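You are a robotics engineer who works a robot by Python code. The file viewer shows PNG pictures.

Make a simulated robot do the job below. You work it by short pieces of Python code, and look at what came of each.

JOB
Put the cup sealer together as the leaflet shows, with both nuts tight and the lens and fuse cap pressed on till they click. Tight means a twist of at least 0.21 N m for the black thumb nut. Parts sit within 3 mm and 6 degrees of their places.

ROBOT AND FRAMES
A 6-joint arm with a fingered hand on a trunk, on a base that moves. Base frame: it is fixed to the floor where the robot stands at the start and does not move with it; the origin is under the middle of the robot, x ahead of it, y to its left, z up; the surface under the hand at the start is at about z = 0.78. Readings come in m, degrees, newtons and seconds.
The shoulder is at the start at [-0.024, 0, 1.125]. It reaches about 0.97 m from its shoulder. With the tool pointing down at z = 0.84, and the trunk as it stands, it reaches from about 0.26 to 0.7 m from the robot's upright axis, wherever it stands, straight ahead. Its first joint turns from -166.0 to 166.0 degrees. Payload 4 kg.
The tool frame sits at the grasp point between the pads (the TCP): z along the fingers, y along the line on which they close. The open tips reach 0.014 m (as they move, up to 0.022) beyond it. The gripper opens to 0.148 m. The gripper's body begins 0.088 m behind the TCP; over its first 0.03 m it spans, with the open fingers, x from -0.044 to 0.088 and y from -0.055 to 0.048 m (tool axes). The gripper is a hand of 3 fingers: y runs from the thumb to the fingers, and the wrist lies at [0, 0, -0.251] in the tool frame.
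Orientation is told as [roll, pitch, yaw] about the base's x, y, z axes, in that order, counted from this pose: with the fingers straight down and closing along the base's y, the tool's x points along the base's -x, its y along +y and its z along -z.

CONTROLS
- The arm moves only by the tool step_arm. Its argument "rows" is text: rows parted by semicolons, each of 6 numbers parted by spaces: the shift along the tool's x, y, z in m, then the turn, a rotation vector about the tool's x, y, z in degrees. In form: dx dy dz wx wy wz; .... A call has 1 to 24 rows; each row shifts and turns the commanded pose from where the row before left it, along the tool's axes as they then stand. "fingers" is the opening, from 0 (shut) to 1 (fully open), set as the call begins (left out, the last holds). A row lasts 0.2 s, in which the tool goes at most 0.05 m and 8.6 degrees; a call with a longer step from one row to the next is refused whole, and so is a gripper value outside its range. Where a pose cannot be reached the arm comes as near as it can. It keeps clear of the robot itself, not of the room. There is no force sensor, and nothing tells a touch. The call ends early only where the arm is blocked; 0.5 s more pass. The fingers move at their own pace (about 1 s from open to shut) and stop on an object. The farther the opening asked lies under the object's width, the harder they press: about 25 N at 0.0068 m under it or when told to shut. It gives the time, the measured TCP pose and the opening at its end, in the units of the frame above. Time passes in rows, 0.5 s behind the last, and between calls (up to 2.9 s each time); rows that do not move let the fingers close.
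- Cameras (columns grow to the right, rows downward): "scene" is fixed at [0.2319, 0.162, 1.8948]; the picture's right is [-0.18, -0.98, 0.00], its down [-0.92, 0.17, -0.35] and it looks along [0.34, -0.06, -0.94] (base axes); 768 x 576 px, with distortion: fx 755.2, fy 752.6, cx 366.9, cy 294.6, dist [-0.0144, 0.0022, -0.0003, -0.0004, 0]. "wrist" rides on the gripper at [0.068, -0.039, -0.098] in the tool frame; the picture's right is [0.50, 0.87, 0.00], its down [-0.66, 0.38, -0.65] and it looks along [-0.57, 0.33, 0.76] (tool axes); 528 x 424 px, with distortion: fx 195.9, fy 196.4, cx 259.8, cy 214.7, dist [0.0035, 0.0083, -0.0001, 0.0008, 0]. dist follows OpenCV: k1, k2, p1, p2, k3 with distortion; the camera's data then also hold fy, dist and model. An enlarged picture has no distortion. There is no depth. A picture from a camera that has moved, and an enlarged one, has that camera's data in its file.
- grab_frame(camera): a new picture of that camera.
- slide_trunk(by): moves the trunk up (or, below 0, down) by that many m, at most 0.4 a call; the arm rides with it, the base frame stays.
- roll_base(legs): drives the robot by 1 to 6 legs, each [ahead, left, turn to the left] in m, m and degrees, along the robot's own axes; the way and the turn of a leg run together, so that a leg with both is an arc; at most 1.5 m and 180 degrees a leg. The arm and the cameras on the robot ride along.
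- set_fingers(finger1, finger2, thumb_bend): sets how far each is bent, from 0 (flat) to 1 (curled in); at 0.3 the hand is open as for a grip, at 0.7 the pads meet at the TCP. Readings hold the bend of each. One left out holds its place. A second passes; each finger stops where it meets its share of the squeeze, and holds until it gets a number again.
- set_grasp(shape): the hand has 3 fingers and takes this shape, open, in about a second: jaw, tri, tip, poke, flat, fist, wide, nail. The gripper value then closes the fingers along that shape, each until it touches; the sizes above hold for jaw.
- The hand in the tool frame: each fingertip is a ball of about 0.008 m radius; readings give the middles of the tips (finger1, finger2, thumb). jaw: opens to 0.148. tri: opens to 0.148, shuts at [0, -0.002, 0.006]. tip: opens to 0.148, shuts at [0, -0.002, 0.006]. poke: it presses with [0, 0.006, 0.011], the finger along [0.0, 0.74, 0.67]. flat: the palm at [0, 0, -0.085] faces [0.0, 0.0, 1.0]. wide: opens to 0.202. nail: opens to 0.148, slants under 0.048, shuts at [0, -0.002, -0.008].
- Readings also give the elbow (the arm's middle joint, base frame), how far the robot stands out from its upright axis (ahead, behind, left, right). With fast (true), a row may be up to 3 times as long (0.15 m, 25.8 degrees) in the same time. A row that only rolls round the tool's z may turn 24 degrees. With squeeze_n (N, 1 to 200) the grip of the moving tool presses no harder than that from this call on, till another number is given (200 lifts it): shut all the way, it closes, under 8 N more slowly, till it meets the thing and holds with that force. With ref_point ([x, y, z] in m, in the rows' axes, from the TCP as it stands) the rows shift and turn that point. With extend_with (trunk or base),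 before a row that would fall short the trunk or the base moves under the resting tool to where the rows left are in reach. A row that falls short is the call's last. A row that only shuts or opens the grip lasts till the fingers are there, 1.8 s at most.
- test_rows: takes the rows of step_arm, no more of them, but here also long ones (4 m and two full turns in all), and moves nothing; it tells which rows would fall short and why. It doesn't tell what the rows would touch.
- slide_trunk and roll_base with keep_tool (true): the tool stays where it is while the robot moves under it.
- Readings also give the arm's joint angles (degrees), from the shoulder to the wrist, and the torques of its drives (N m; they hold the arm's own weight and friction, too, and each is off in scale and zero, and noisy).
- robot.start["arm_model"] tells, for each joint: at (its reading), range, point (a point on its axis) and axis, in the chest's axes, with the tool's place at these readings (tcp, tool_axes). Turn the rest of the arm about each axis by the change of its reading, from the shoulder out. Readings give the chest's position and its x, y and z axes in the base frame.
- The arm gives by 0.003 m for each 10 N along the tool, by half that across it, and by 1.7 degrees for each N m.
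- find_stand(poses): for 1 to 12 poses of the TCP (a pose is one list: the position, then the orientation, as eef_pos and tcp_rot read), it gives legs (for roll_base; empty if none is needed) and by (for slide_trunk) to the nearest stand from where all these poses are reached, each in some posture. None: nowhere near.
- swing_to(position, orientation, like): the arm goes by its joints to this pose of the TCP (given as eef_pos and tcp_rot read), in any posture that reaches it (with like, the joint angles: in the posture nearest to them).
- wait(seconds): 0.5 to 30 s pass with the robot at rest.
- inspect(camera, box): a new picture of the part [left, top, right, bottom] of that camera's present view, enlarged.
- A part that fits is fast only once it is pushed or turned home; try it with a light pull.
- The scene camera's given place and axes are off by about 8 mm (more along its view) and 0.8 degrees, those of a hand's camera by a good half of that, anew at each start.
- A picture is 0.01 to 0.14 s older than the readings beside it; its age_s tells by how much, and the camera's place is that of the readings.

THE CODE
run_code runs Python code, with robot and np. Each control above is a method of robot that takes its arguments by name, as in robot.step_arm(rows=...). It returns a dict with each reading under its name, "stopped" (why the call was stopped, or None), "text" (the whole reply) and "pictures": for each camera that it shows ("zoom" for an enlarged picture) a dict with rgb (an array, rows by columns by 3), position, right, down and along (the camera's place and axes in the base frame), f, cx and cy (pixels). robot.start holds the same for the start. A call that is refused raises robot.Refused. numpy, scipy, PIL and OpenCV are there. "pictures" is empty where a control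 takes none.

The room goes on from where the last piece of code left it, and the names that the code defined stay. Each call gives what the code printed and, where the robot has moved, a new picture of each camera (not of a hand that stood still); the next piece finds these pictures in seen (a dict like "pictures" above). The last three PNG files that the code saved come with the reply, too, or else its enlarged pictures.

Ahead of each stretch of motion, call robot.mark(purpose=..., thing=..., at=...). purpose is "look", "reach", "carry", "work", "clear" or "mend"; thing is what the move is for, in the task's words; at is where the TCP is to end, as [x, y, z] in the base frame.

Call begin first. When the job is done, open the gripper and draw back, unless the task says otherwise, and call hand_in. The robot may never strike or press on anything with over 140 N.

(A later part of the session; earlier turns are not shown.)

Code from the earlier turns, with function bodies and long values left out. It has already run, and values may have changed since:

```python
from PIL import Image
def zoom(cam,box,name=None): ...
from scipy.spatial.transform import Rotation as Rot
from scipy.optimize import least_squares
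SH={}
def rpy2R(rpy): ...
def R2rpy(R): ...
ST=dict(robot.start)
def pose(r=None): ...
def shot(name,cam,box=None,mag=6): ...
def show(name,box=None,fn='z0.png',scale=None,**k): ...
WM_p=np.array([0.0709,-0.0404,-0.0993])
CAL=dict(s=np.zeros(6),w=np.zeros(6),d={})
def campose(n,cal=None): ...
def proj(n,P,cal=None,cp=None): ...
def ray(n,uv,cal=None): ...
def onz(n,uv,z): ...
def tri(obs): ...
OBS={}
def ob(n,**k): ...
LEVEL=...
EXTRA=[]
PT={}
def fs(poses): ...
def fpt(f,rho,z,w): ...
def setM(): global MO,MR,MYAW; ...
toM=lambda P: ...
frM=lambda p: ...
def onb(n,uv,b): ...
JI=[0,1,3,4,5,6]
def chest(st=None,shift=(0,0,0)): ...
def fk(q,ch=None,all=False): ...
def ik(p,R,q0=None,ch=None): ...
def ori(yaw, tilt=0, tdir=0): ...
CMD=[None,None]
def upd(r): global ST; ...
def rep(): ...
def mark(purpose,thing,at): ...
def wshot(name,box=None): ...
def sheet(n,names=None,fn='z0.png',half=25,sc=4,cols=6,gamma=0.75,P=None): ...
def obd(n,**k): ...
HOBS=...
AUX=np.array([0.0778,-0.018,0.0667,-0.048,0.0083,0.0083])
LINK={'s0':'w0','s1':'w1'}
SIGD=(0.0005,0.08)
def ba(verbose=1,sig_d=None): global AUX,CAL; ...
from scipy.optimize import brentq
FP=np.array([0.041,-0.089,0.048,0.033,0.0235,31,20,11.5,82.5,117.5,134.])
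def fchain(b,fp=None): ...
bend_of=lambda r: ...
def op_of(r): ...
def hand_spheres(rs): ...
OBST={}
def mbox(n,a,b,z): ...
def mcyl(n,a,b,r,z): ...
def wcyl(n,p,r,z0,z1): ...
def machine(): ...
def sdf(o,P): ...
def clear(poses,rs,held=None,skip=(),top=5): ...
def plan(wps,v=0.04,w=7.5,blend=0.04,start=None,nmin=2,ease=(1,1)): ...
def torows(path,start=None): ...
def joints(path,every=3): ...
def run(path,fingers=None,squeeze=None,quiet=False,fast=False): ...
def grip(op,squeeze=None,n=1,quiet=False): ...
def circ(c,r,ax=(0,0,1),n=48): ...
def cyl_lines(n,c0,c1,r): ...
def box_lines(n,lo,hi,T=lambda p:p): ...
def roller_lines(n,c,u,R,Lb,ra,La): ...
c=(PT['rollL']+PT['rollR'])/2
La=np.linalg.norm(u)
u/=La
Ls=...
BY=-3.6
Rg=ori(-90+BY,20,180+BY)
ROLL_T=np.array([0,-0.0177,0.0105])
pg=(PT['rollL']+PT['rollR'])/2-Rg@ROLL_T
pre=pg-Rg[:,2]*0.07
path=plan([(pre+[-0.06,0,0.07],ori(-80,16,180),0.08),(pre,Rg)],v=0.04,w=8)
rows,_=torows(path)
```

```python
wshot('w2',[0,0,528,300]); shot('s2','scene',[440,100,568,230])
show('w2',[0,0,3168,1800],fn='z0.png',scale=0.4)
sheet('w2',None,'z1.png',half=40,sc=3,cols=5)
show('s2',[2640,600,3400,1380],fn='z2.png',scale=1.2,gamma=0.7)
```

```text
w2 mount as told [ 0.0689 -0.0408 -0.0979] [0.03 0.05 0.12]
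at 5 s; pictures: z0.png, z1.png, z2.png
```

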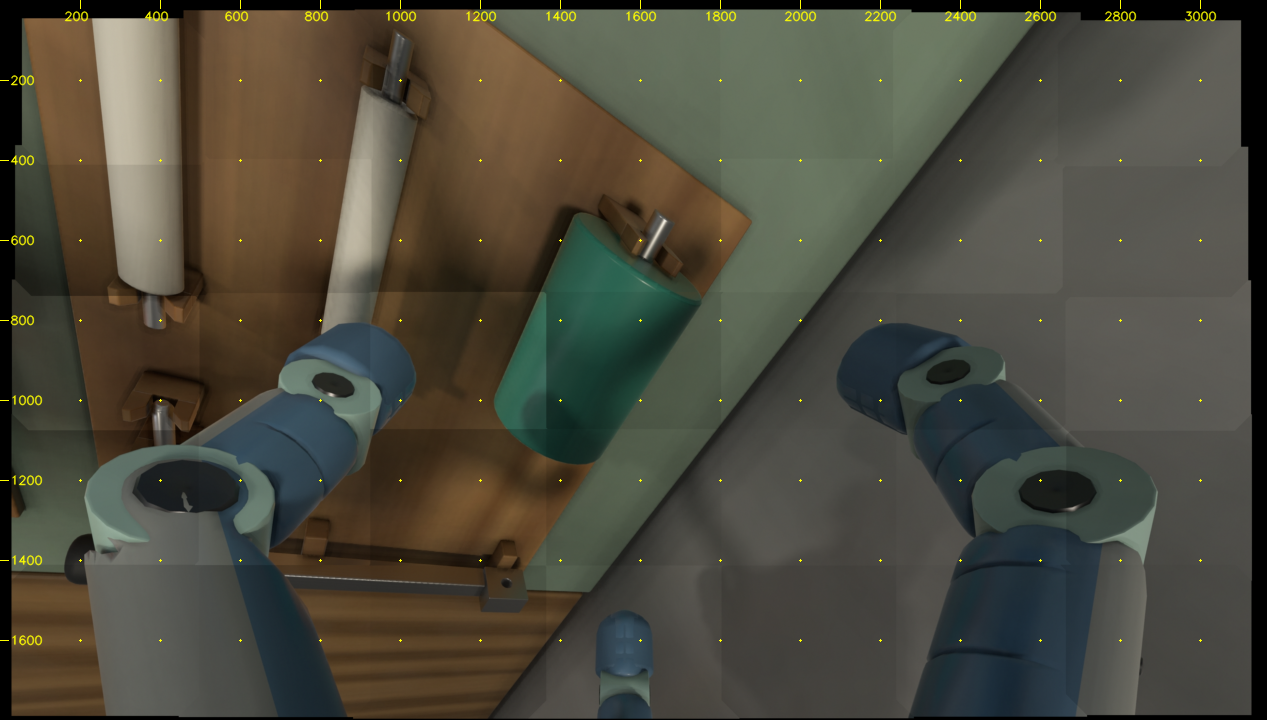

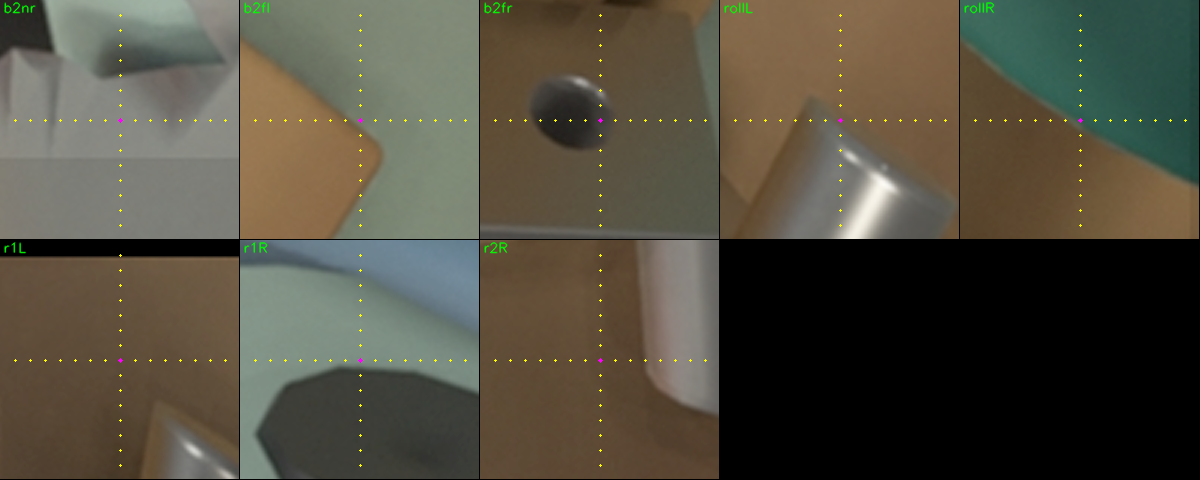

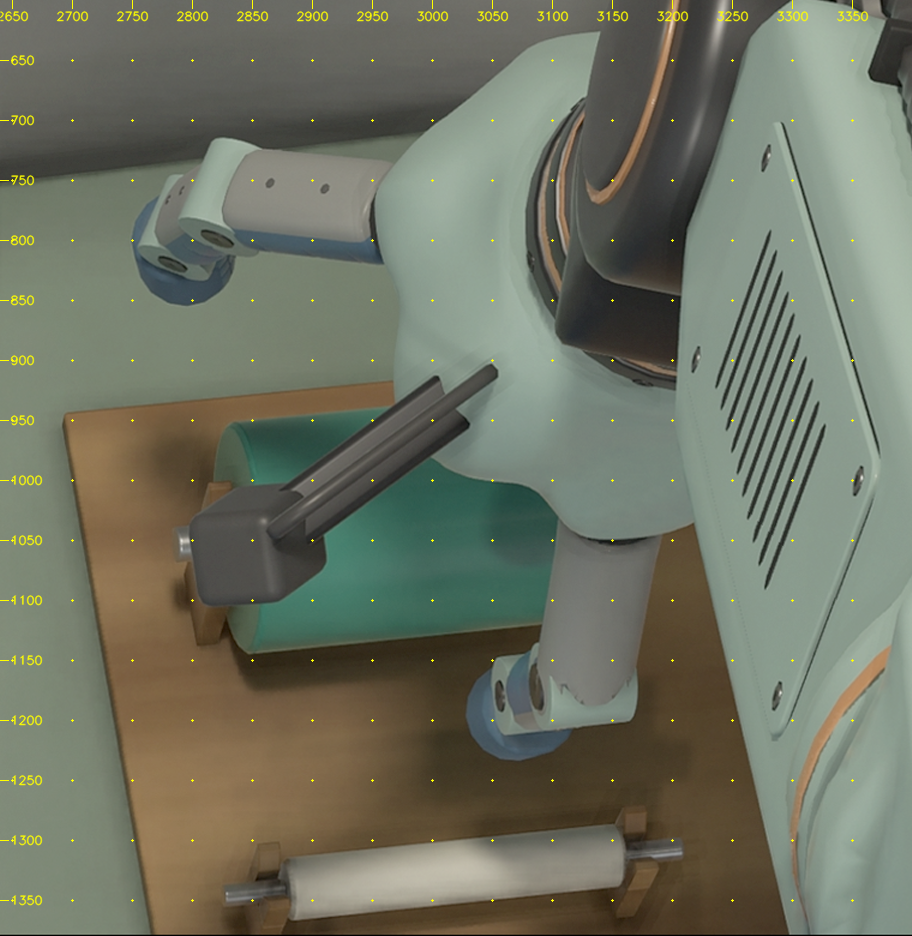

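```python
def multi(items,fn='z0.png',half=60,sc=3,cols=3,gamma=0.7,lines=None):
    T=[]
    for n,(u,v) in items:
        u=int(u);v=int(v)
        o=show(n,[u-half,v-half,u+half,v+half],None,sc,gamma=gamma,lines=(lines or {}).get(n)); o[-1]=0;o[:,-1]=0; T.append(o)
    while len(T)%cols: T.append(np.zeros_like(T[0]))
    Image.fromarray(np.vstack([np.hstack(T[i:i+cols]) for i in range(0,len(T),cols)])).save(fn)
multi([('w2',(1000,110)),('w2',(388,790)),('w2',(1650,560)),('w2',(1270,1470)),('w2',(405,1030)),('w2',(2370,928)),('w2',(2643,1228)),('w2',(833,960)),('s0',(3560,890))])
```

```text
at 5 s; pictures: z0.png
```

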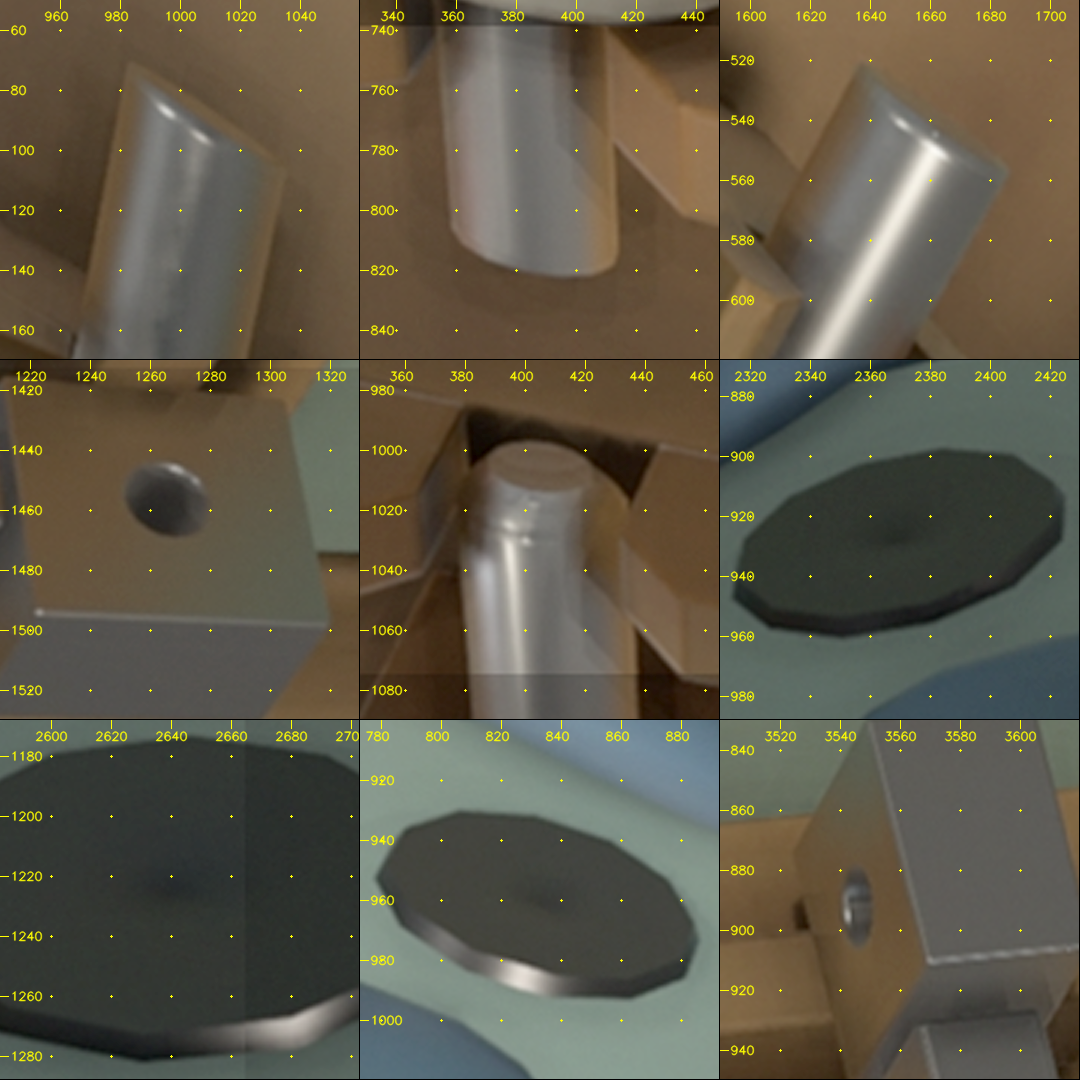

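```python
obd('w2',b2fl=(8.3,11))
ob('w2',r1L=(1009.5,89),r2R=(386,809),rollL=(1661.5,539),levH=(1265.5,1456),lev1=(1222,1494),pinT=(405,1005))
ob('s0',levH=(3545.5,892.5),lev1=(3570,910),pinT=(3364,1466))
ba()
def toolpose(n):
    wn=LINK.get(n,n); s=SH[wn]; d=CAL['d'].get(wn,np.zeros(6)); return s['tp']+d[:3],Rot.from_rotvec(d[3:]).as_matrix()@s['tR']
LINK['s2']='w2'
def fitjoint(o):
    def f(x):
        r=[]
        for n,fi,sg,uv in o:
            tp,tR=toolpose(n); r.append((proj(n,tp+tR@fpt(fi,x[0],x[1],sg*0.0085))-uv)*(1 if n[0]=='s' else 0.4))
        return np.concatenate(r)
    s=least_squares(f,[0.06,-0.03],x_scale=0.001); print(s.x,s.fun.round(1)); return s.x
fitjoint([('w2','f1',-1,(2369,926)),('w2','th',1,(834,958)),('s2','f1',-1,(2783,820)),('s2','th',1,(3057,1180))])
fitjoint([('w2','f1',-1,(2641,1221)),('s2','f1',-1,(2821,798))])
print(PT['rollL'],PT['rollR'],PT['levH'],PT['pinT'])
```

```text
scene [-2.2 -0.3 10.7] [-0.49  0.82 -0.19] sd [1.6 2.3 2.4] [0.1  0.1  0.08]
wrist [ 67.6 -40.3 -97.7] [-0.04  0.14 -0.13] sd [0.4 0.3 2.6] [0.08 0.09 0.08]
aux [ 0.0779 -0.0171  0.0663 -0.0481  0.0084  0.0087] hand res 1.2
w0 [-0.1 -0.4  0.2] [ 0.01 -0.01 -0.03]
w1 [ 0.2  0.2 -0.4] [ 0.02  0.   -0.  ]
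w2 [-0.1  0.1  0.1] [ 0.01  0.01 -0.01]
MO [0.4828 0.099  0.8002] 4.682488223108544 postR sd [0.6 0.9 2.8] span 0.139775020915861 board 0.7857323164415279
[ 0.0693 -0.0167] [-12.6   7.  -13.5  -6.8   8.7   4.   -0.6   8.4]
[ 0.0685 -0.0495] [-0.6  0.7 -1.5 -1.2]
[ 0.7838 -0.1134  0.8216] [ 0.7773 -0.2173  0.8217] [ 0.8002 -0.3334  0.8133] [ 0.646  -0.2416  0.8029]
at 5 s; pictures: none, as the robot has not moved
```

```python
def fchain_r(r,z=0.006,k=0.45):
    L=FP[2:5]; v=np.array([r,z])-FP[:2]
    def ch(phi):
        th=np.array([0,-phi,-phi*(1+k)]); return np.cumsum(L[:,None]*np.stack([np.sin(th),np.cos(th)],1),0)
    d=np.linalg.norm(v); phi=brentq(lambda p:np.linalg.norm(ch(p)[-1])-d,0,2.2) if d<L.sum() else 0
    c=ch(phi); a=np.arctan2(v[0],v[1])-np.arctan2(c[-1,0],c[-1,1]); M=np.array([[np.cos(a),np.sin(a)],[-np.sin(a),np.cos(a)]])
    return np.vstack([[0,0],c@M.T])+FP[:2]
for r_ in(0.082,0.066,0.05,0.03,0.02,0.008): print(r_,fchain_r(r_).ravel())
def hand_spheres(rs):
    S=[];N=[]
    for f,r in zip(('f1','f2','th'),rs):
        c=fchain_r(r)
        for i in range(3):
            for t in np.linspace(0,1,5)[1:]:
                q=c[i]+(c[i+1]-c[i])*t; S.append([*fpt(f,q[0],q[1],0),0.008 if (i==2 and t==1) else 0.0095]); N.append(f+str(i))
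    for z in (-0.097,-0.11,-0.124):
        for a in range(0,360,15): S.append([0.038*np.cos(np.radians(a)),0.038*np.sin(np.radians(a)),z,0.012]); N.append('body')
    for x,y in [(0,0),(0.018,0),(-0.018,0),(0,0.018),(0,-0.018),(.013,.013),(-.013,.013),(.013,-.013),(-.013,-.013)]: S.append([x,y,-0.097,0.012]); N.append('palm')
    S.append([0.071,-0.041,-0.106,0.02]); N.append('cam'); S.append([0.052,-0.03,-0.115,0.012]); N.append('cam')
    for z in (-0.16,-0.19,-0.22,-0.25): S.append([0,0,z,0.04 if z>-0.2 else 0.05]); N.append('wrist')
    return np.array(S),N
machine()
u=PT['rollL']-PT['rollR']; BY=-np.degrees(np.arctan2(u[0],u[1])); print(BY)
Rg=ori(-90+BY,20,180+BY); ROLL_T=np.array([0,-0.018,0.006])
pg=(PT['rollL']+PT['rollR'])/2-Rg@ROLL_T
mark('reach','green film roll',pg)
run(plan([(pg,Rg)],v=0.025))
grip(0,squeeze=20)
```

```text
0.082 [ 0.041  -0.089   0.0663 -0.0482  0.0768 -0.0169  0.082   0.006 ]
0.066 [ 0.041  -0.089   0.0689 -0.05    0.0707 -0.017   0.066   0.006 ]
0.05 [ 0.041  -0.089   0.0654 -0.0477  0.0604 -0.0151  0.05    0.006 ]
0.03 [ 0.041  -0.089   0.056  -0.0434  0.0445 -0.0125  0.03    0.006 ]
0.02 [ 0.041  -0.089   0.0493 -0.0417  0.0353 -0.0118  0.02    0.006 ]
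0.008 [ 0.041  -0.089   0.0388 -0.0411  0.0231 -0.012   0.008   0.006 ]
-3.5624632383992063
t=6.5 p=[ 0.7965 -0.1653  0.8323] rot=[19.8, -0.1, -93.3] gap=0.1127 bend=[0.39, 0.39, 0.4] stop=None
   err mm=[ 1.1  0.9 -1.2] deg=[-0.09  0.21  0.26]
   q=[13.8, 61.4, 0.0, 54.4, 8.5, 37.6, -15.7] tq=[1.71, -26.56, -0.3, -6.77, -0.01, -0.39, -0.26]
   tips=[[0.0571, 0.033, 0.005], [-0.0566, 0.0332, 0.0064], [-0.0005, -0.0657, 0.0062]] chest=[0.0278, 0.0003, 1.1293]
t=9.8 p=[ 0.7967 -0.1651  0.8327] rot=[19.9, 0.0, -93.3] gap=0.0606 bend=[0.6, 0.59, 0.46] stop=None
   err mm=[ 1.3  1.1 -0.8] deg=[0.01 0.1  0.26]
   q=[13.8, 61.4, 0.0, 54.4, 8.5, 37.6, -15.7] tq=[2.01, -25.7, -0.49, -5.79, -0.2, -0.1, -0.22]
   tips=[[0.0214, 0.0135, 0.0071], [-0.0235, 0.0138, 0.0063], [0.0003, -0.0515, 0.0056]] chest=[0.0279, 0.0004, 1.1293]
at 10 s; pictures: scene, wrist
```

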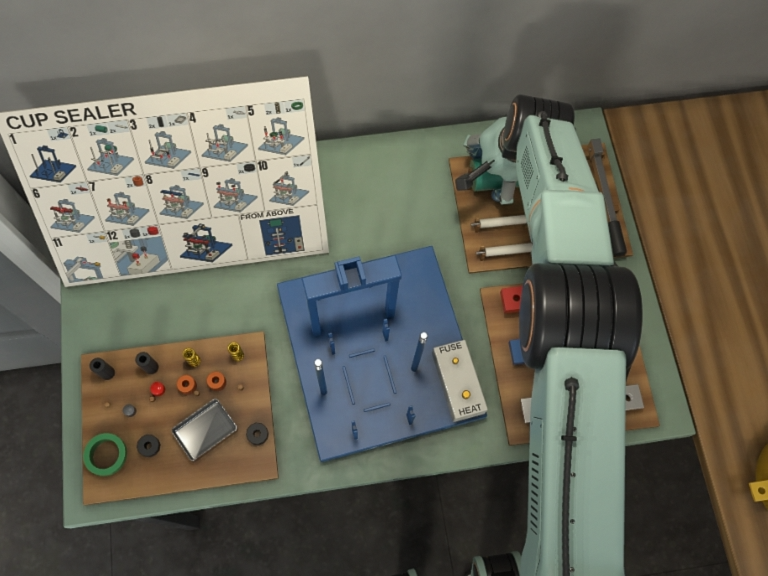

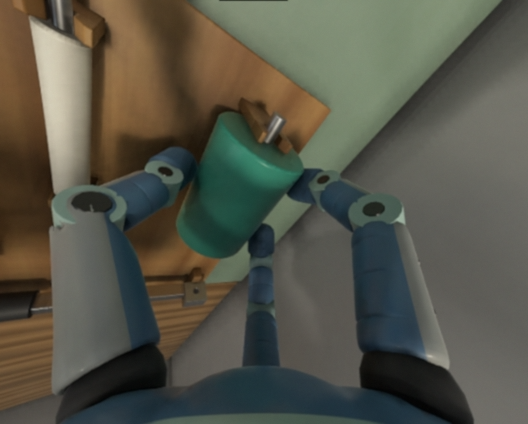

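```python
wshot('w3',[0,0,400,330])
ROLL_T=np.array([0,-0.019,0.006])
held=np.array([[x,-0.019,0.006,0.026] for x in(-0.02,0,0.02)]+[[x,-0.019,0.006,0.004] for x in(-0.048,0.048)]+[[sx*0.035,-0.019+0.023*np.cos(t),0.006+0.023*np.sin(t),0.003] for sx in(1,-1) for t in np.linspace(0,6.28,12)])
def at(m,R,off): return frM(np.array(m)/1e3)-R@off
Rp=ori(-90+MYAW,4,MYAW)
p0=CMD[0]
wps=[(p0+[0,0,0.065],CMD[1],0.025),(at((190,-150,115),Rp,ROLL_T),Rp,0.06),(at((172,-70,102),Rp,ROLL_T),Rp,0.03),(at((168,0,95),Rp,ROLL_T),Rp)]
path=plan(wps,v=0.028,w=6); joints(path)
clear(plan(wps,v=0.005,w=2)[12:],[0.026,0.026,0.0515],held,top=7)
clear([(at((150,0,z),Rp,ROLL_T),Rp) for z in range(85,44,-5)],[0.026,0.026,0.0515],top=5)
mark('carry','green film roll',at((151,0,46),Rp,ROLL_T))
```

```text
w3 mount as told [ 0.0698 -0.0407 -0.0976] [0.08 0.   0.18]
16 rows; q end [-10.  48.  68.  -1.  61.   6.] min [-10.  47.  55.  -1.  38. -16.] max [14. 60. 68.  8. 65.  6.] maxstep [2. 2. 3. 2. 4. 2.] err 0.0
clear: [('beam', np.float64(12.3), 'th0', 52), ('legR', np.float64(13.3), 'th0', 53), ('gfR', np.float64(18.2), 'held', 63), ('gfL', np.float64(18.2), 'held', 64), ('clevis', np.float64(19.5), 'th0', 64), ('leaflet5', np.float64(22.4), 'body', 64), ('leaflet3', np.float64(24.4), 'f11', 55)]
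clear: [('beam', np.float64(4.1), 'th0', 0), ('clevis', np.float64(10.5), 'th0', 0), ('legL', np.float64(12.2), 'cam', 6), ('gfR', np.float64(18.7), 'f22', 8), ('gfL', np.float64(18.7), 'f12', 8)]
at 10 s; pictures: 215_zoom.png, 216_zoom.png, 217_zoom.png
```

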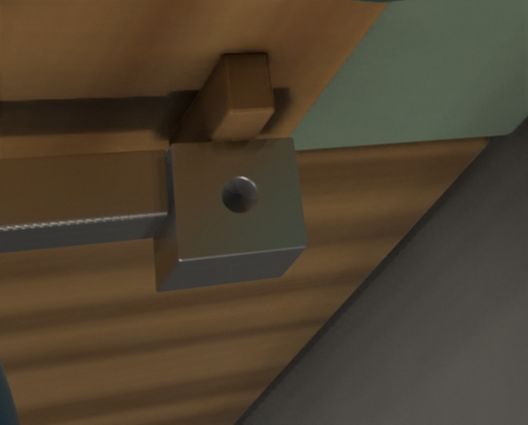

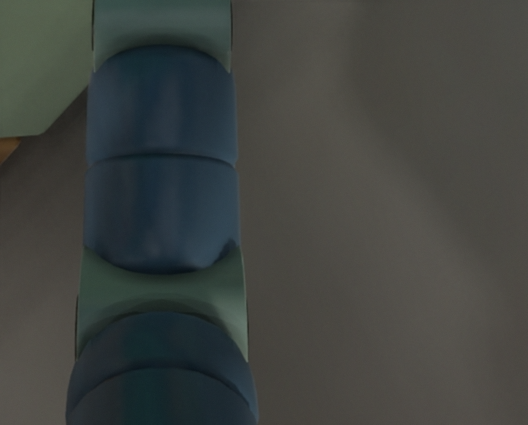

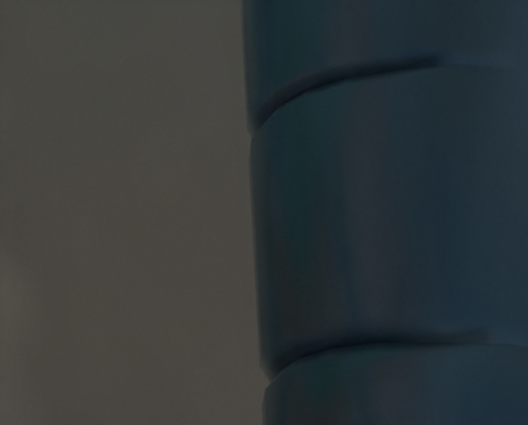

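```python
A=onz('s0',(1973,1519),0.781);B=onz('s0',(385,1722),0.781); e=(B-A)/np.linalg.norm(B-A); C,d=ray('s0',(1854,462)); T=C+d*((A-C)@e)/(d@e)
print(toM(A)*1e3,toM(B)*1e3,toM(T)*1e3)
sl=(toM(T)-toM(A)); print('lean',np.degrees(np.arctan2(sl[0],sl[2])))
assert np.degrees(np.arctan2(sl[0],sl[2]))>12 and toM(A)[0]>0.215
run(path)
wshot('w4',[0,0,528,330])
show('w4',[0,0,3168,2000],fn='z0.png',scale=0.4,gamma=0.7)
```

```text
[223.9606   6.611  -19.2282] [275.026  424.9031 -19.2282] [329.4334  -6.2652 301.4072]
lean 18.208590995153266
t=13.5 p=[0.6696 0.1142 0.8992] rot=[-4.2, 0.1, -85.3] gap=0.0002 bend=[0.7, 0.69, 0.7] stop=None
   err mm=[ 0.  -0.  -0.7] deg=[0.08 0.21 0.02]
   q=[-10.5, 48.0, 0.0, 67.6, -0.9, 61.0, 6.3] tq=[0.24, -23.73, -0.3, -6.69, 0.01, 0.06, -0.27]
   tips=[[0.0057, 0.0032, 0.0069], [-0.0075, 0.0042, 0.0081], [0.0003, -0.0091, 0.0071]] chest=[0.0278, 0.0003, 1.1293]
w4 mount as told [ 0.0685 -0.0403 -0.0975] [-0.16  0.07  0.01]
at 13 s; pictures: scene, wrist, z0.png
```

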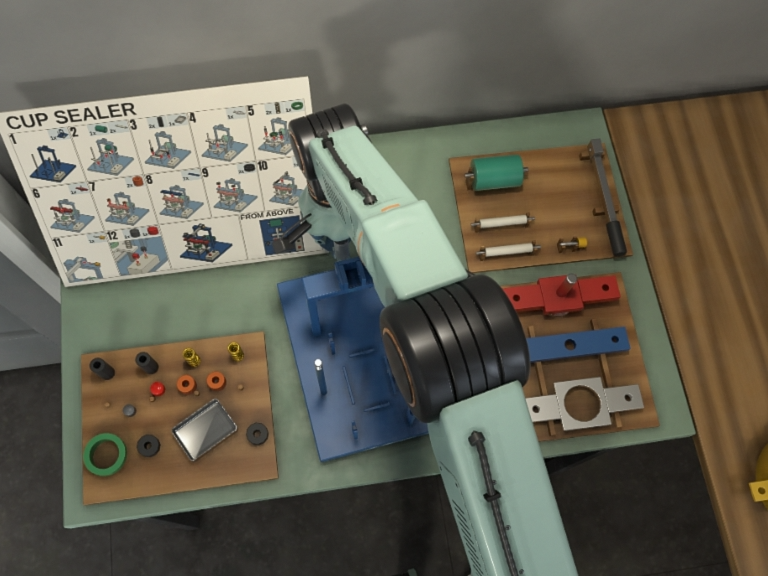

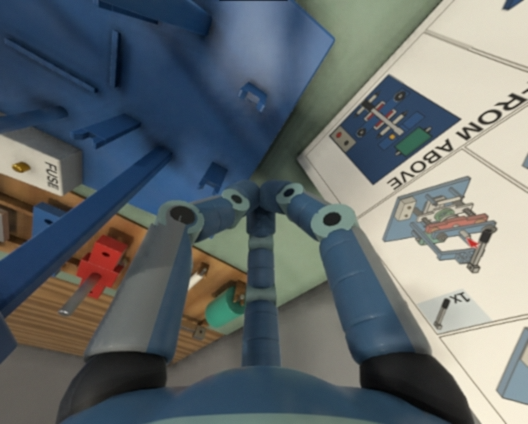

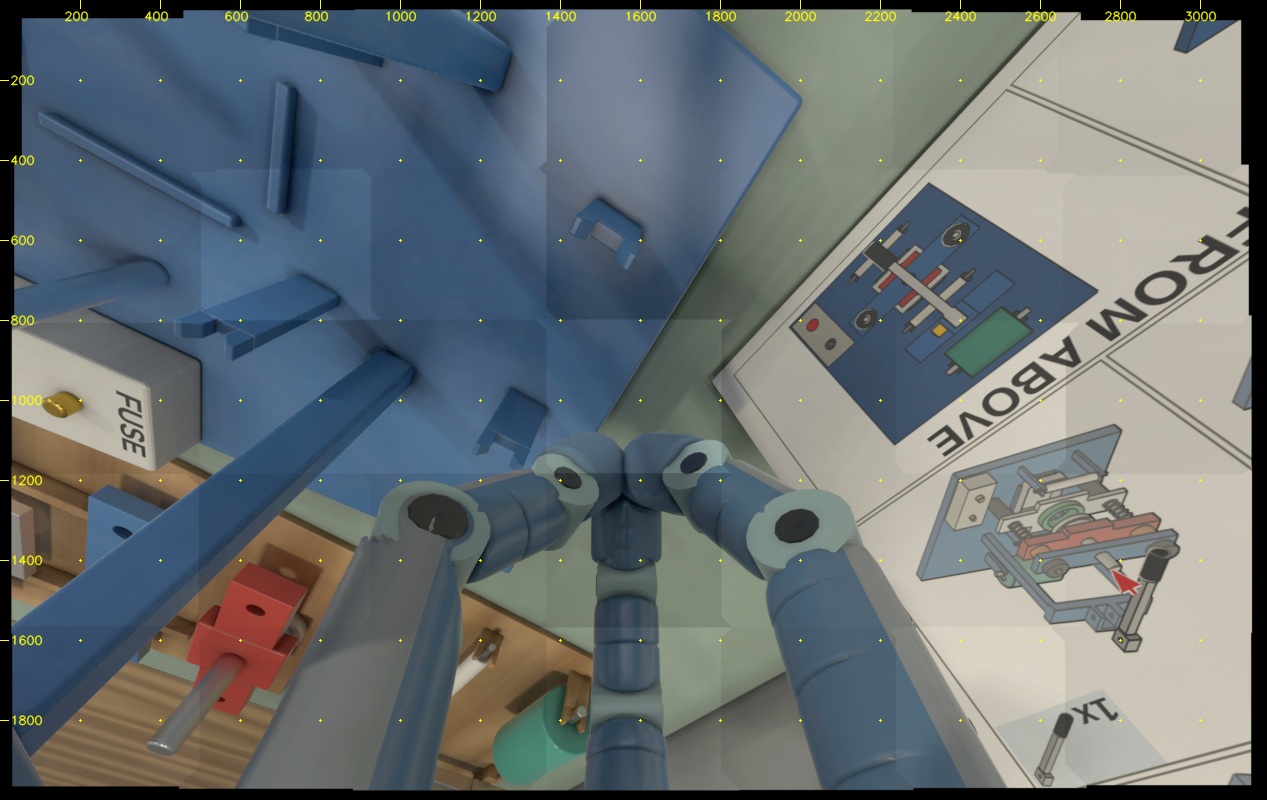

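```python
c=(PT['rollL']+PT['rollR'])/2; u=PT['rollL']-PT['rollR']; La=np.linalg.norm(u); u/=La
tp,tR=toolpose('w3'); print('roll in tool',tR.T@(c-tp),tR.T@u)
def ball_lines(n,P,r=0.008):
    C,_=campose(n); return [proj(n,circ(p,r,p-C)) for p in P]
Ls=roller_lines('w3',c,u,0.026,0.075,0.004,La)+[(l,(0,255,255)) for l in ball_lines('w3',tp+np.array(SH['w3']['st']['fingertips'])@tR.T)]
show('w3',[700,500,2400,1900],fn='z0.png',scale=0.7,lines=Ls,gamma=0.7)
shot('s4','scene',[450,135,578,231])
show('s4',[2720,860,3300,1250],fn='z1.png',scale=1.8,lines=roller_lines('s4',c,u,0.026,0.075,0.004,La),gamma=0.7)
tp,tR=toolpose('w4')
show('w4',[900,900,2200,1700],fn='z2.png',scale=0.9,lines=ball_lines('w4',tp+np.array(SH['w4']['st']['fingertips'])@tR.T),gamma=0.7)
```

```text
roll in tool [-0.0012 -0.0189  0.0049] [1.     0.0041 0.0021]
at 13 s; pictures: z0.png, z1.png, z2.png
```

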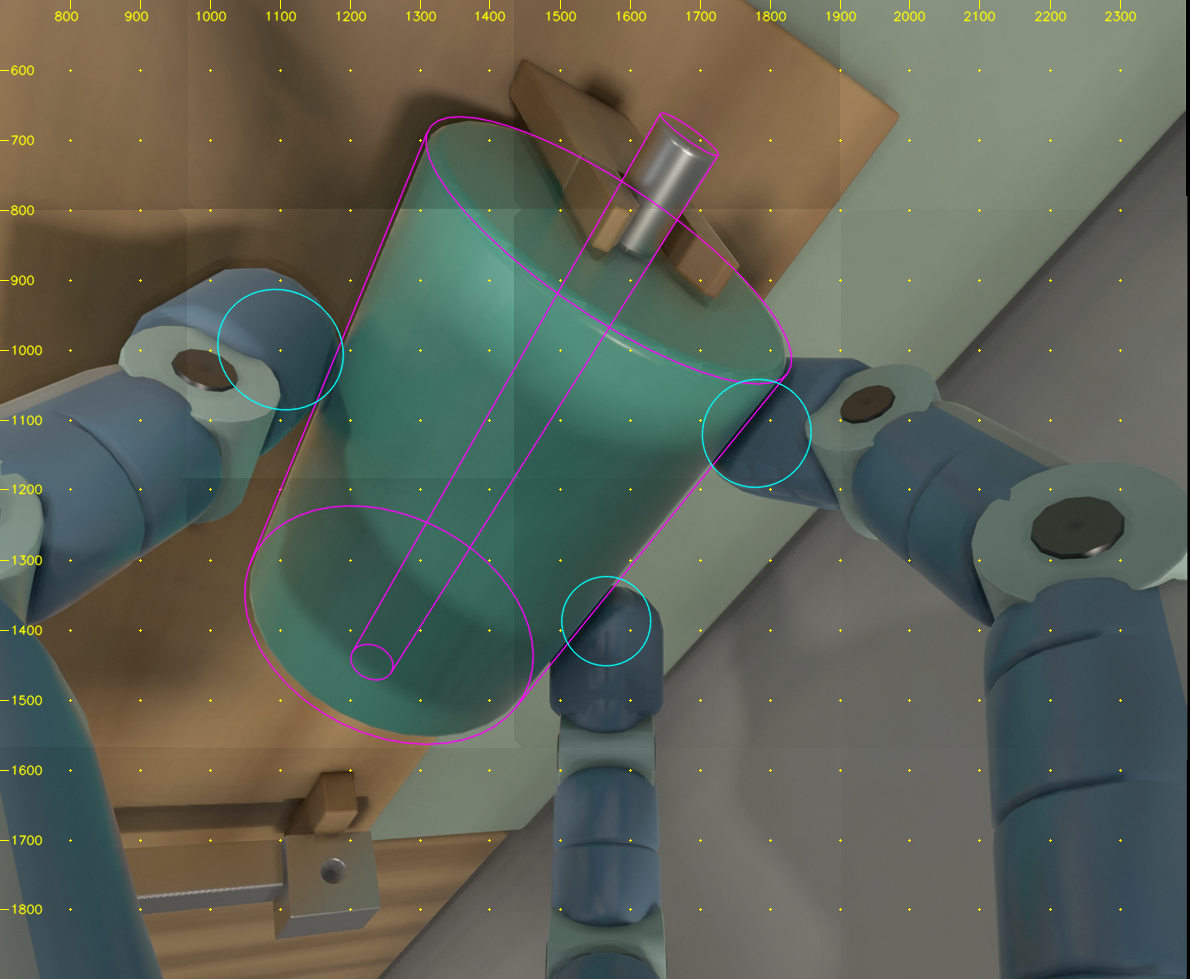

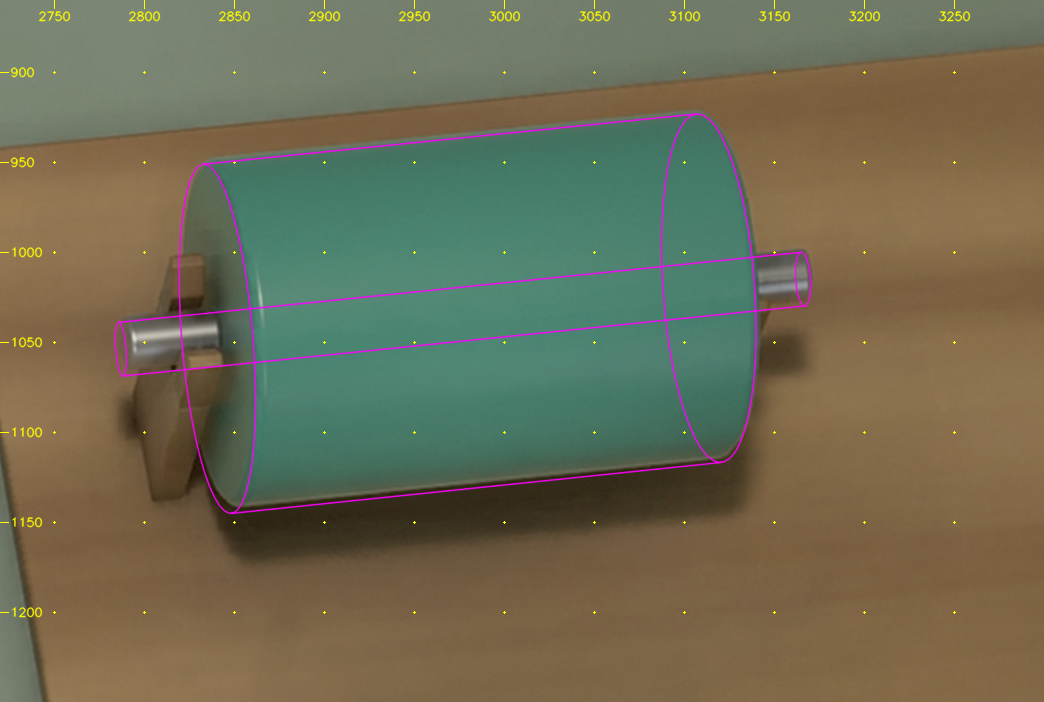

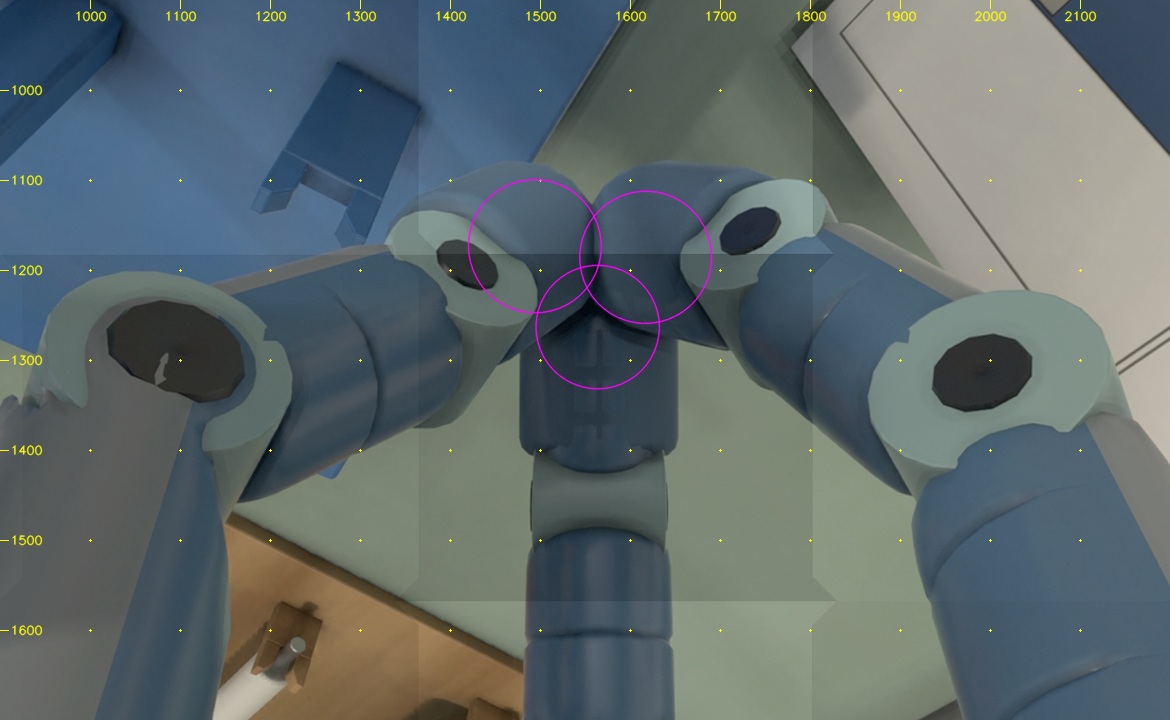

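```python
sheet('w4',None,'z0.png',half=33,sc=3)
multi([('w4',(1515,585)),('w4',(1275,1070)),('w4',(540,820))],'z1.png',half=110,sc=1.9,gamma=0.55)
multi([('w1',(2020,1660)),('w1',(1868,1610)),('w1',(2015,1520)),('w0',(1900,1740)),('w0',(1756,1700)),('w0',(1876,1630))],'z2.png',half=66,sc=3,gamma=0.55)
```

```text
at 13 s; pictures: z0.png, z1.png, z2.png
```

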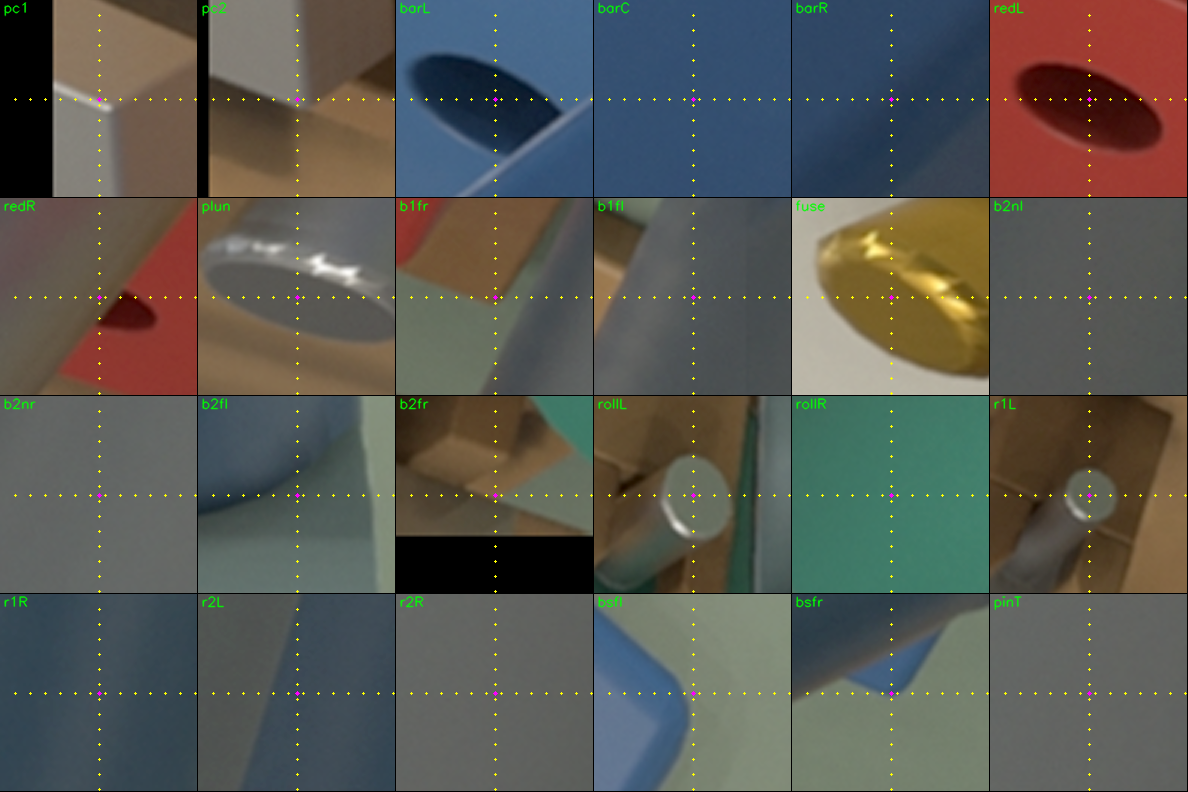

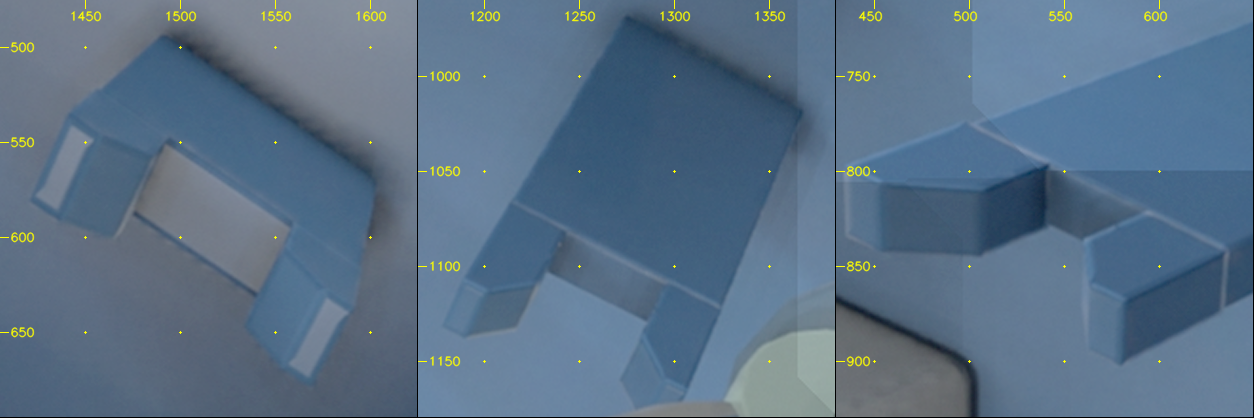

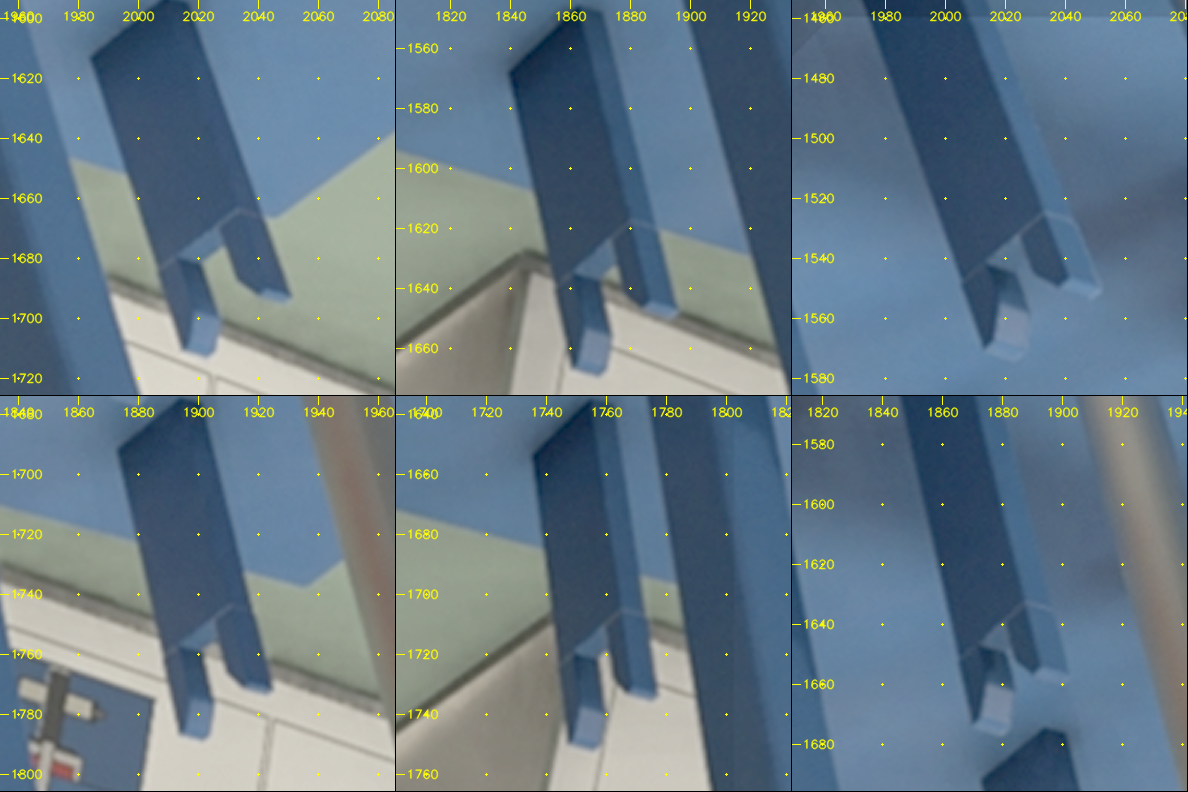

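```python
obd('w4',pc1=(4.7,3.7),pc2=(5,2.7),redL=(0,3),plun=(1,1.7),b1fr=(1.7,1.7),fuse=(1.3,6),r1L=(1,0),bsfr=(2,0.3))
ob('w4',gfkL=(1517,590),gfkR=(1264.5,1106),rfkR=(566.5,825.5))
ob('w1',gfkL=(2022,1675),gfkR=(1870,1631),rfkR=(2023,1539))
ob('w0',gfkL=(1901,1753),gfkR=(1756,1715),rfkR=(1879,1645))
ob('s0',rfkR=(2318,1951),rfkL=(1987,2038),ffkR=(2471,2476),ffkL=(2126,2565))
LEVEL.append(['rfkR','rfkL','ffkR','ffkL']); LEVEL.append(['gfkL','gfkR'])
sheet('w3',['b2fl','levH','lev1','r1R','rollL'],'z0.png',half=33,sc=3)
ba(); machine()
for a in 'gfkL gfkR rfkL rfkR ffkL ffkR postL heat fuse gnr gfr gnl'.split(): print(a,(toM(PT[a])*1e3).round(1))
multi([('s0',(2318,1960)),('s0',(1987,2040)),('s0',(2471,2480)),('s0',(2126,2570))],'z1.png',half=50,sc=3,cols=4)
print(PT['rollL'],PT['rollR'])
```

```text
scene [-2.8 -1.  10.3] [-0.48  0.79 -0.16] sd [1.3 1.9 2. ] [0.09 0.08 0.06]
wrist [ 67.5 -40.2 -98.3] [-0.02  0.14 -0.11] sd [0.4 0.3 1.6] [0.07 0.07 0.07]
aux [ 0.0778 -0.0177  0.0663 -0.0486  0.0084  0.0086] hand res 1.2
w0 [-0.  -0.5  0.2] [ 0.02 -0.01  0.01]
w1 [ 0.1  0.2 -0.5] [ 0.02 -0.    0.03]
w2 [-0.1  0.2  0.2] [0.01 0.01 0.01]
w4 [ 0.1 -0.  -0. ] [-0.    0.01 -0.15]
MO [0.4826 0.0986 0.8008] 4.718805281617933 postR sd [0.4 0.6 1.7] span 0.13964052449908168 board 0.7866153729756538
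rfkR [0.5468 0.0622 0.8539] {'w4': [0.4, 0.6], 'w1': [0.1, 0.9], 'w0': [1.1, 0.3], 's0': [0.1, 2.6]}
gfkL [153.3  40.8  37.8]
gfkR [152.9 -42.3  37.9]
rfkL [61.1 41.4 53.1]
rfkR [ 61.  -41.6  53.1]
ffkL [-70.4  41.5  53.1]
ffkR [-71.2 -41.6  53.1]
postL [ -0.   69.8 175.3]
heat [ -63.5 -126.5   38.3]
fuse [ -11.6 -126.7   38.4]
gnr [ 82.9 -63.3 186.5]
gfr [112.6 -63.5 186.4]
gnl [ 83.4  62.5 186.4]
[ 0.7835 -0.1134  0.8224] [ 0.777  -0.2172  0.8225]
at 13 s; pictures: z0.png, z1.png
```

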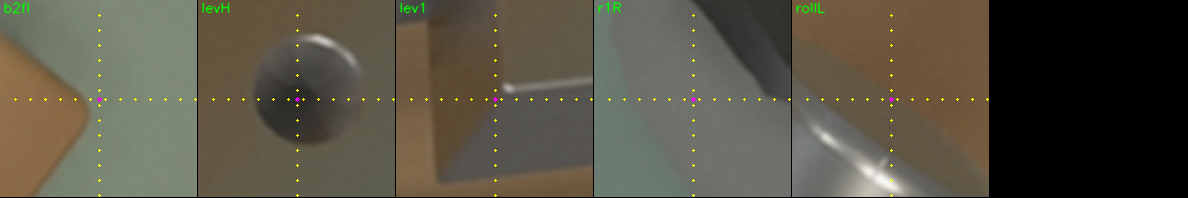

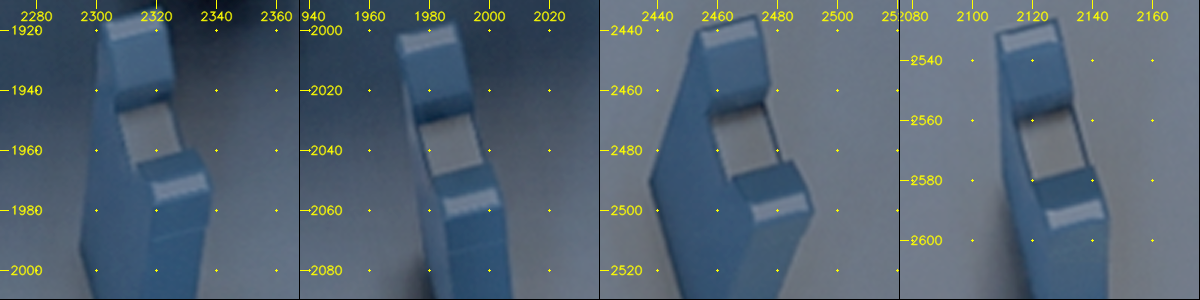

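```python
ob('s0',rfkR=(2318.7,1957),rfkL=(1987.7,2041),ffkR=(2470,2478.5),ffkL=(2127,2570))
obd('w3',b2fl=(-3.3,5),levH=(3.3,-3.3),lev1=(4,-3.7))
ba(0); machine()
for a in 'gfkL gfkR rfkL rfkR ffkL ffkR'.split(): print(a,(toM(PT[a])*1e3).round(1))
rollc=(PT['rollL']+PT['rollR'])/2+[0.0005,-0.0007,0]
Rg=ori(-90+BY,15,180+BY); ROLL_T=np.array([0,-0.017,-0.005])
pg=rollc-Rg@ROLL_T; pre=pg-Rg[:,2]*0.07
wps=[(at((176,-75,104),Rp,ROLL_T),Rp,0.03),(at((200,-170,125),Rp,ROLL_T),ori(-90,5,180),0.05),(pre,Rg,0.03),(pg,Rg)]
path=plan(wps,v=0.03,w=6); joints(path)
clear(plan(wps,v=0.005,w=2),0.06,top=7)
mark('mend','green film roll',pg)
run(path,fingers=op_of(0.06))
grip(0,squeeze=200)
```

```text
gfkL [153.   41.   37.8]
gfkR [152.7 -42.4  37.9]
rfkL [60.4 41.4 53. ]
rfkR [ 60.5 -41.7  53. ]
ffkL [-71.7  41.6  53. ]
ffkR [-71.8 -41.3  53. ]
15 rows; q end [ 14.  67.  43.   6.  48. -13.] min [ -9.  46.  43.  -1.  48. -13.] max [14. 67. 69.  6. 61.  5.] maxstep [3. 4. 5. 1. 2. 3.] err 0.0
clear: [('table', np.float64(6.1), 'th2', 76), ('leaflet2', np.float64(9.9), 'f12', 10), ('legR', np.float64(10.6), 'th1', 9), ('beam', np.float64(11.3), 'th0', 0), ('leaflet3', np.float64(11.8), 'f11', 11), ('clevis', np.float64(18.7), 'th0', 0), ('leaflet4', np.float64(18.8), 'f10', 11)]
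t=16.9 p=[ 0.7992 -0.1663  0.822 ] rot=[14.9, 0.0, -93.5] gap=0.102 bend=[0.42, 0.42, 0.43] stop=None
   err mm=[0.6 1.  0.1] deg=[0.01 0.1  0.06]
   q=[13.5, 67.4, 0.0, 42.2, 5.7, 48.5, -12.8] tq=[1.07, -27.89, -0.52, -6.87, 0.04, -0.36, -0.2]
   tips=[[0.0517, 0.0294, 0.0067], [-0.0514, 0.0306, 0.0061], [0.0, -0.0595, 0.0061]] chest=[0.0279, 0.0003, 1.1293]
t=19.8 p=[ 0.7994 -0.1663  0.8223] rot=[15.0, 0.0, -93.5] gap=0.0559 bend=[0.61, 0.61, 0.47] stop=None
   err mm=[0.8 1.  0.4] deg=[-0.    0.    0.06]
   q=[13.5, 67.3, 0.0, 42.3, 5.7, 48.3, -12.8] tq=[1.42, -25.9, -0.45, -6.62, -0.04, 0.17, -0.2]
   tips=[[0.0212, 0.0132, 0.0071], [-0.0202, 0.013, 0.0069], [-0.0004, -0.0502, 0.0059]] chest=[0.028, 0.0002, 1.1293]
at 20 s; pictures: scene, wrist
```

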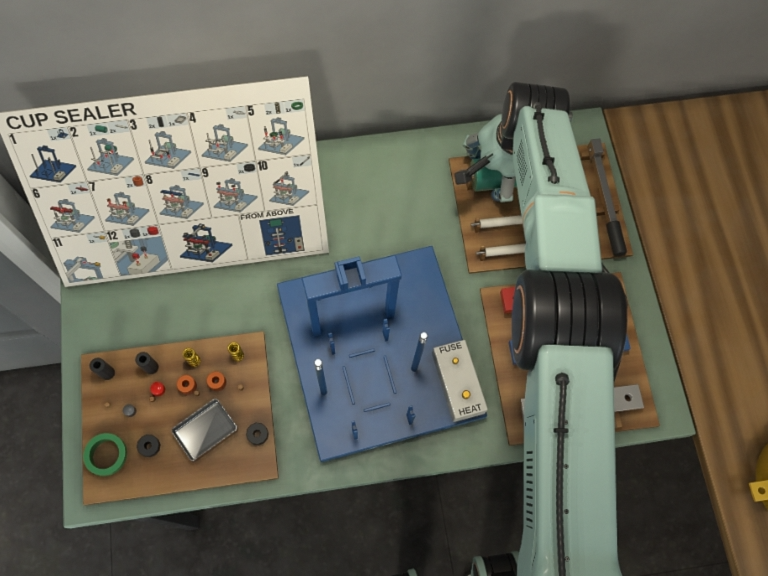

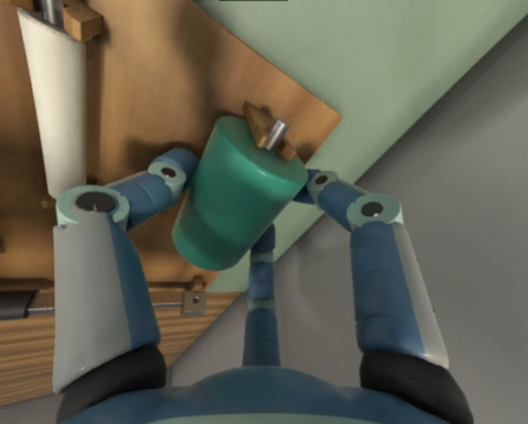

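```python
mark('carry','green film roll',at((153,0,42),Rp,ROLL_T))
run(plan([(CMD[0]+[0,0,0.042],CMD[1])],v=0.008))
```

```text
t=21.9 p=[ 0.799  -0.166   0.8632] rot=[15.0, 0.0, -93.5] gap=0.0469 bend=[0.71, 0.7, 0.45] stop=None
   err mm=[ 0.4  1.3 -0.7] deg=[-0.    0.    0.06]
   q=[13.6, 63.1, 0.0, 44.0, 5.6, 50.8, -12.7] tq=[1.43, -28.76, -0.55, -7.97, -0.06, -0.32, -0.19]
   tips=[[0.0051, 0.0054, 0.0036], [-0.0051, 0.0054, 0.0052], [-0.0003, -0.0542, 0.0062]] chest=[0.028, 0.0002, 1.1293]
at 22 s; pictures: scene, wrist
```

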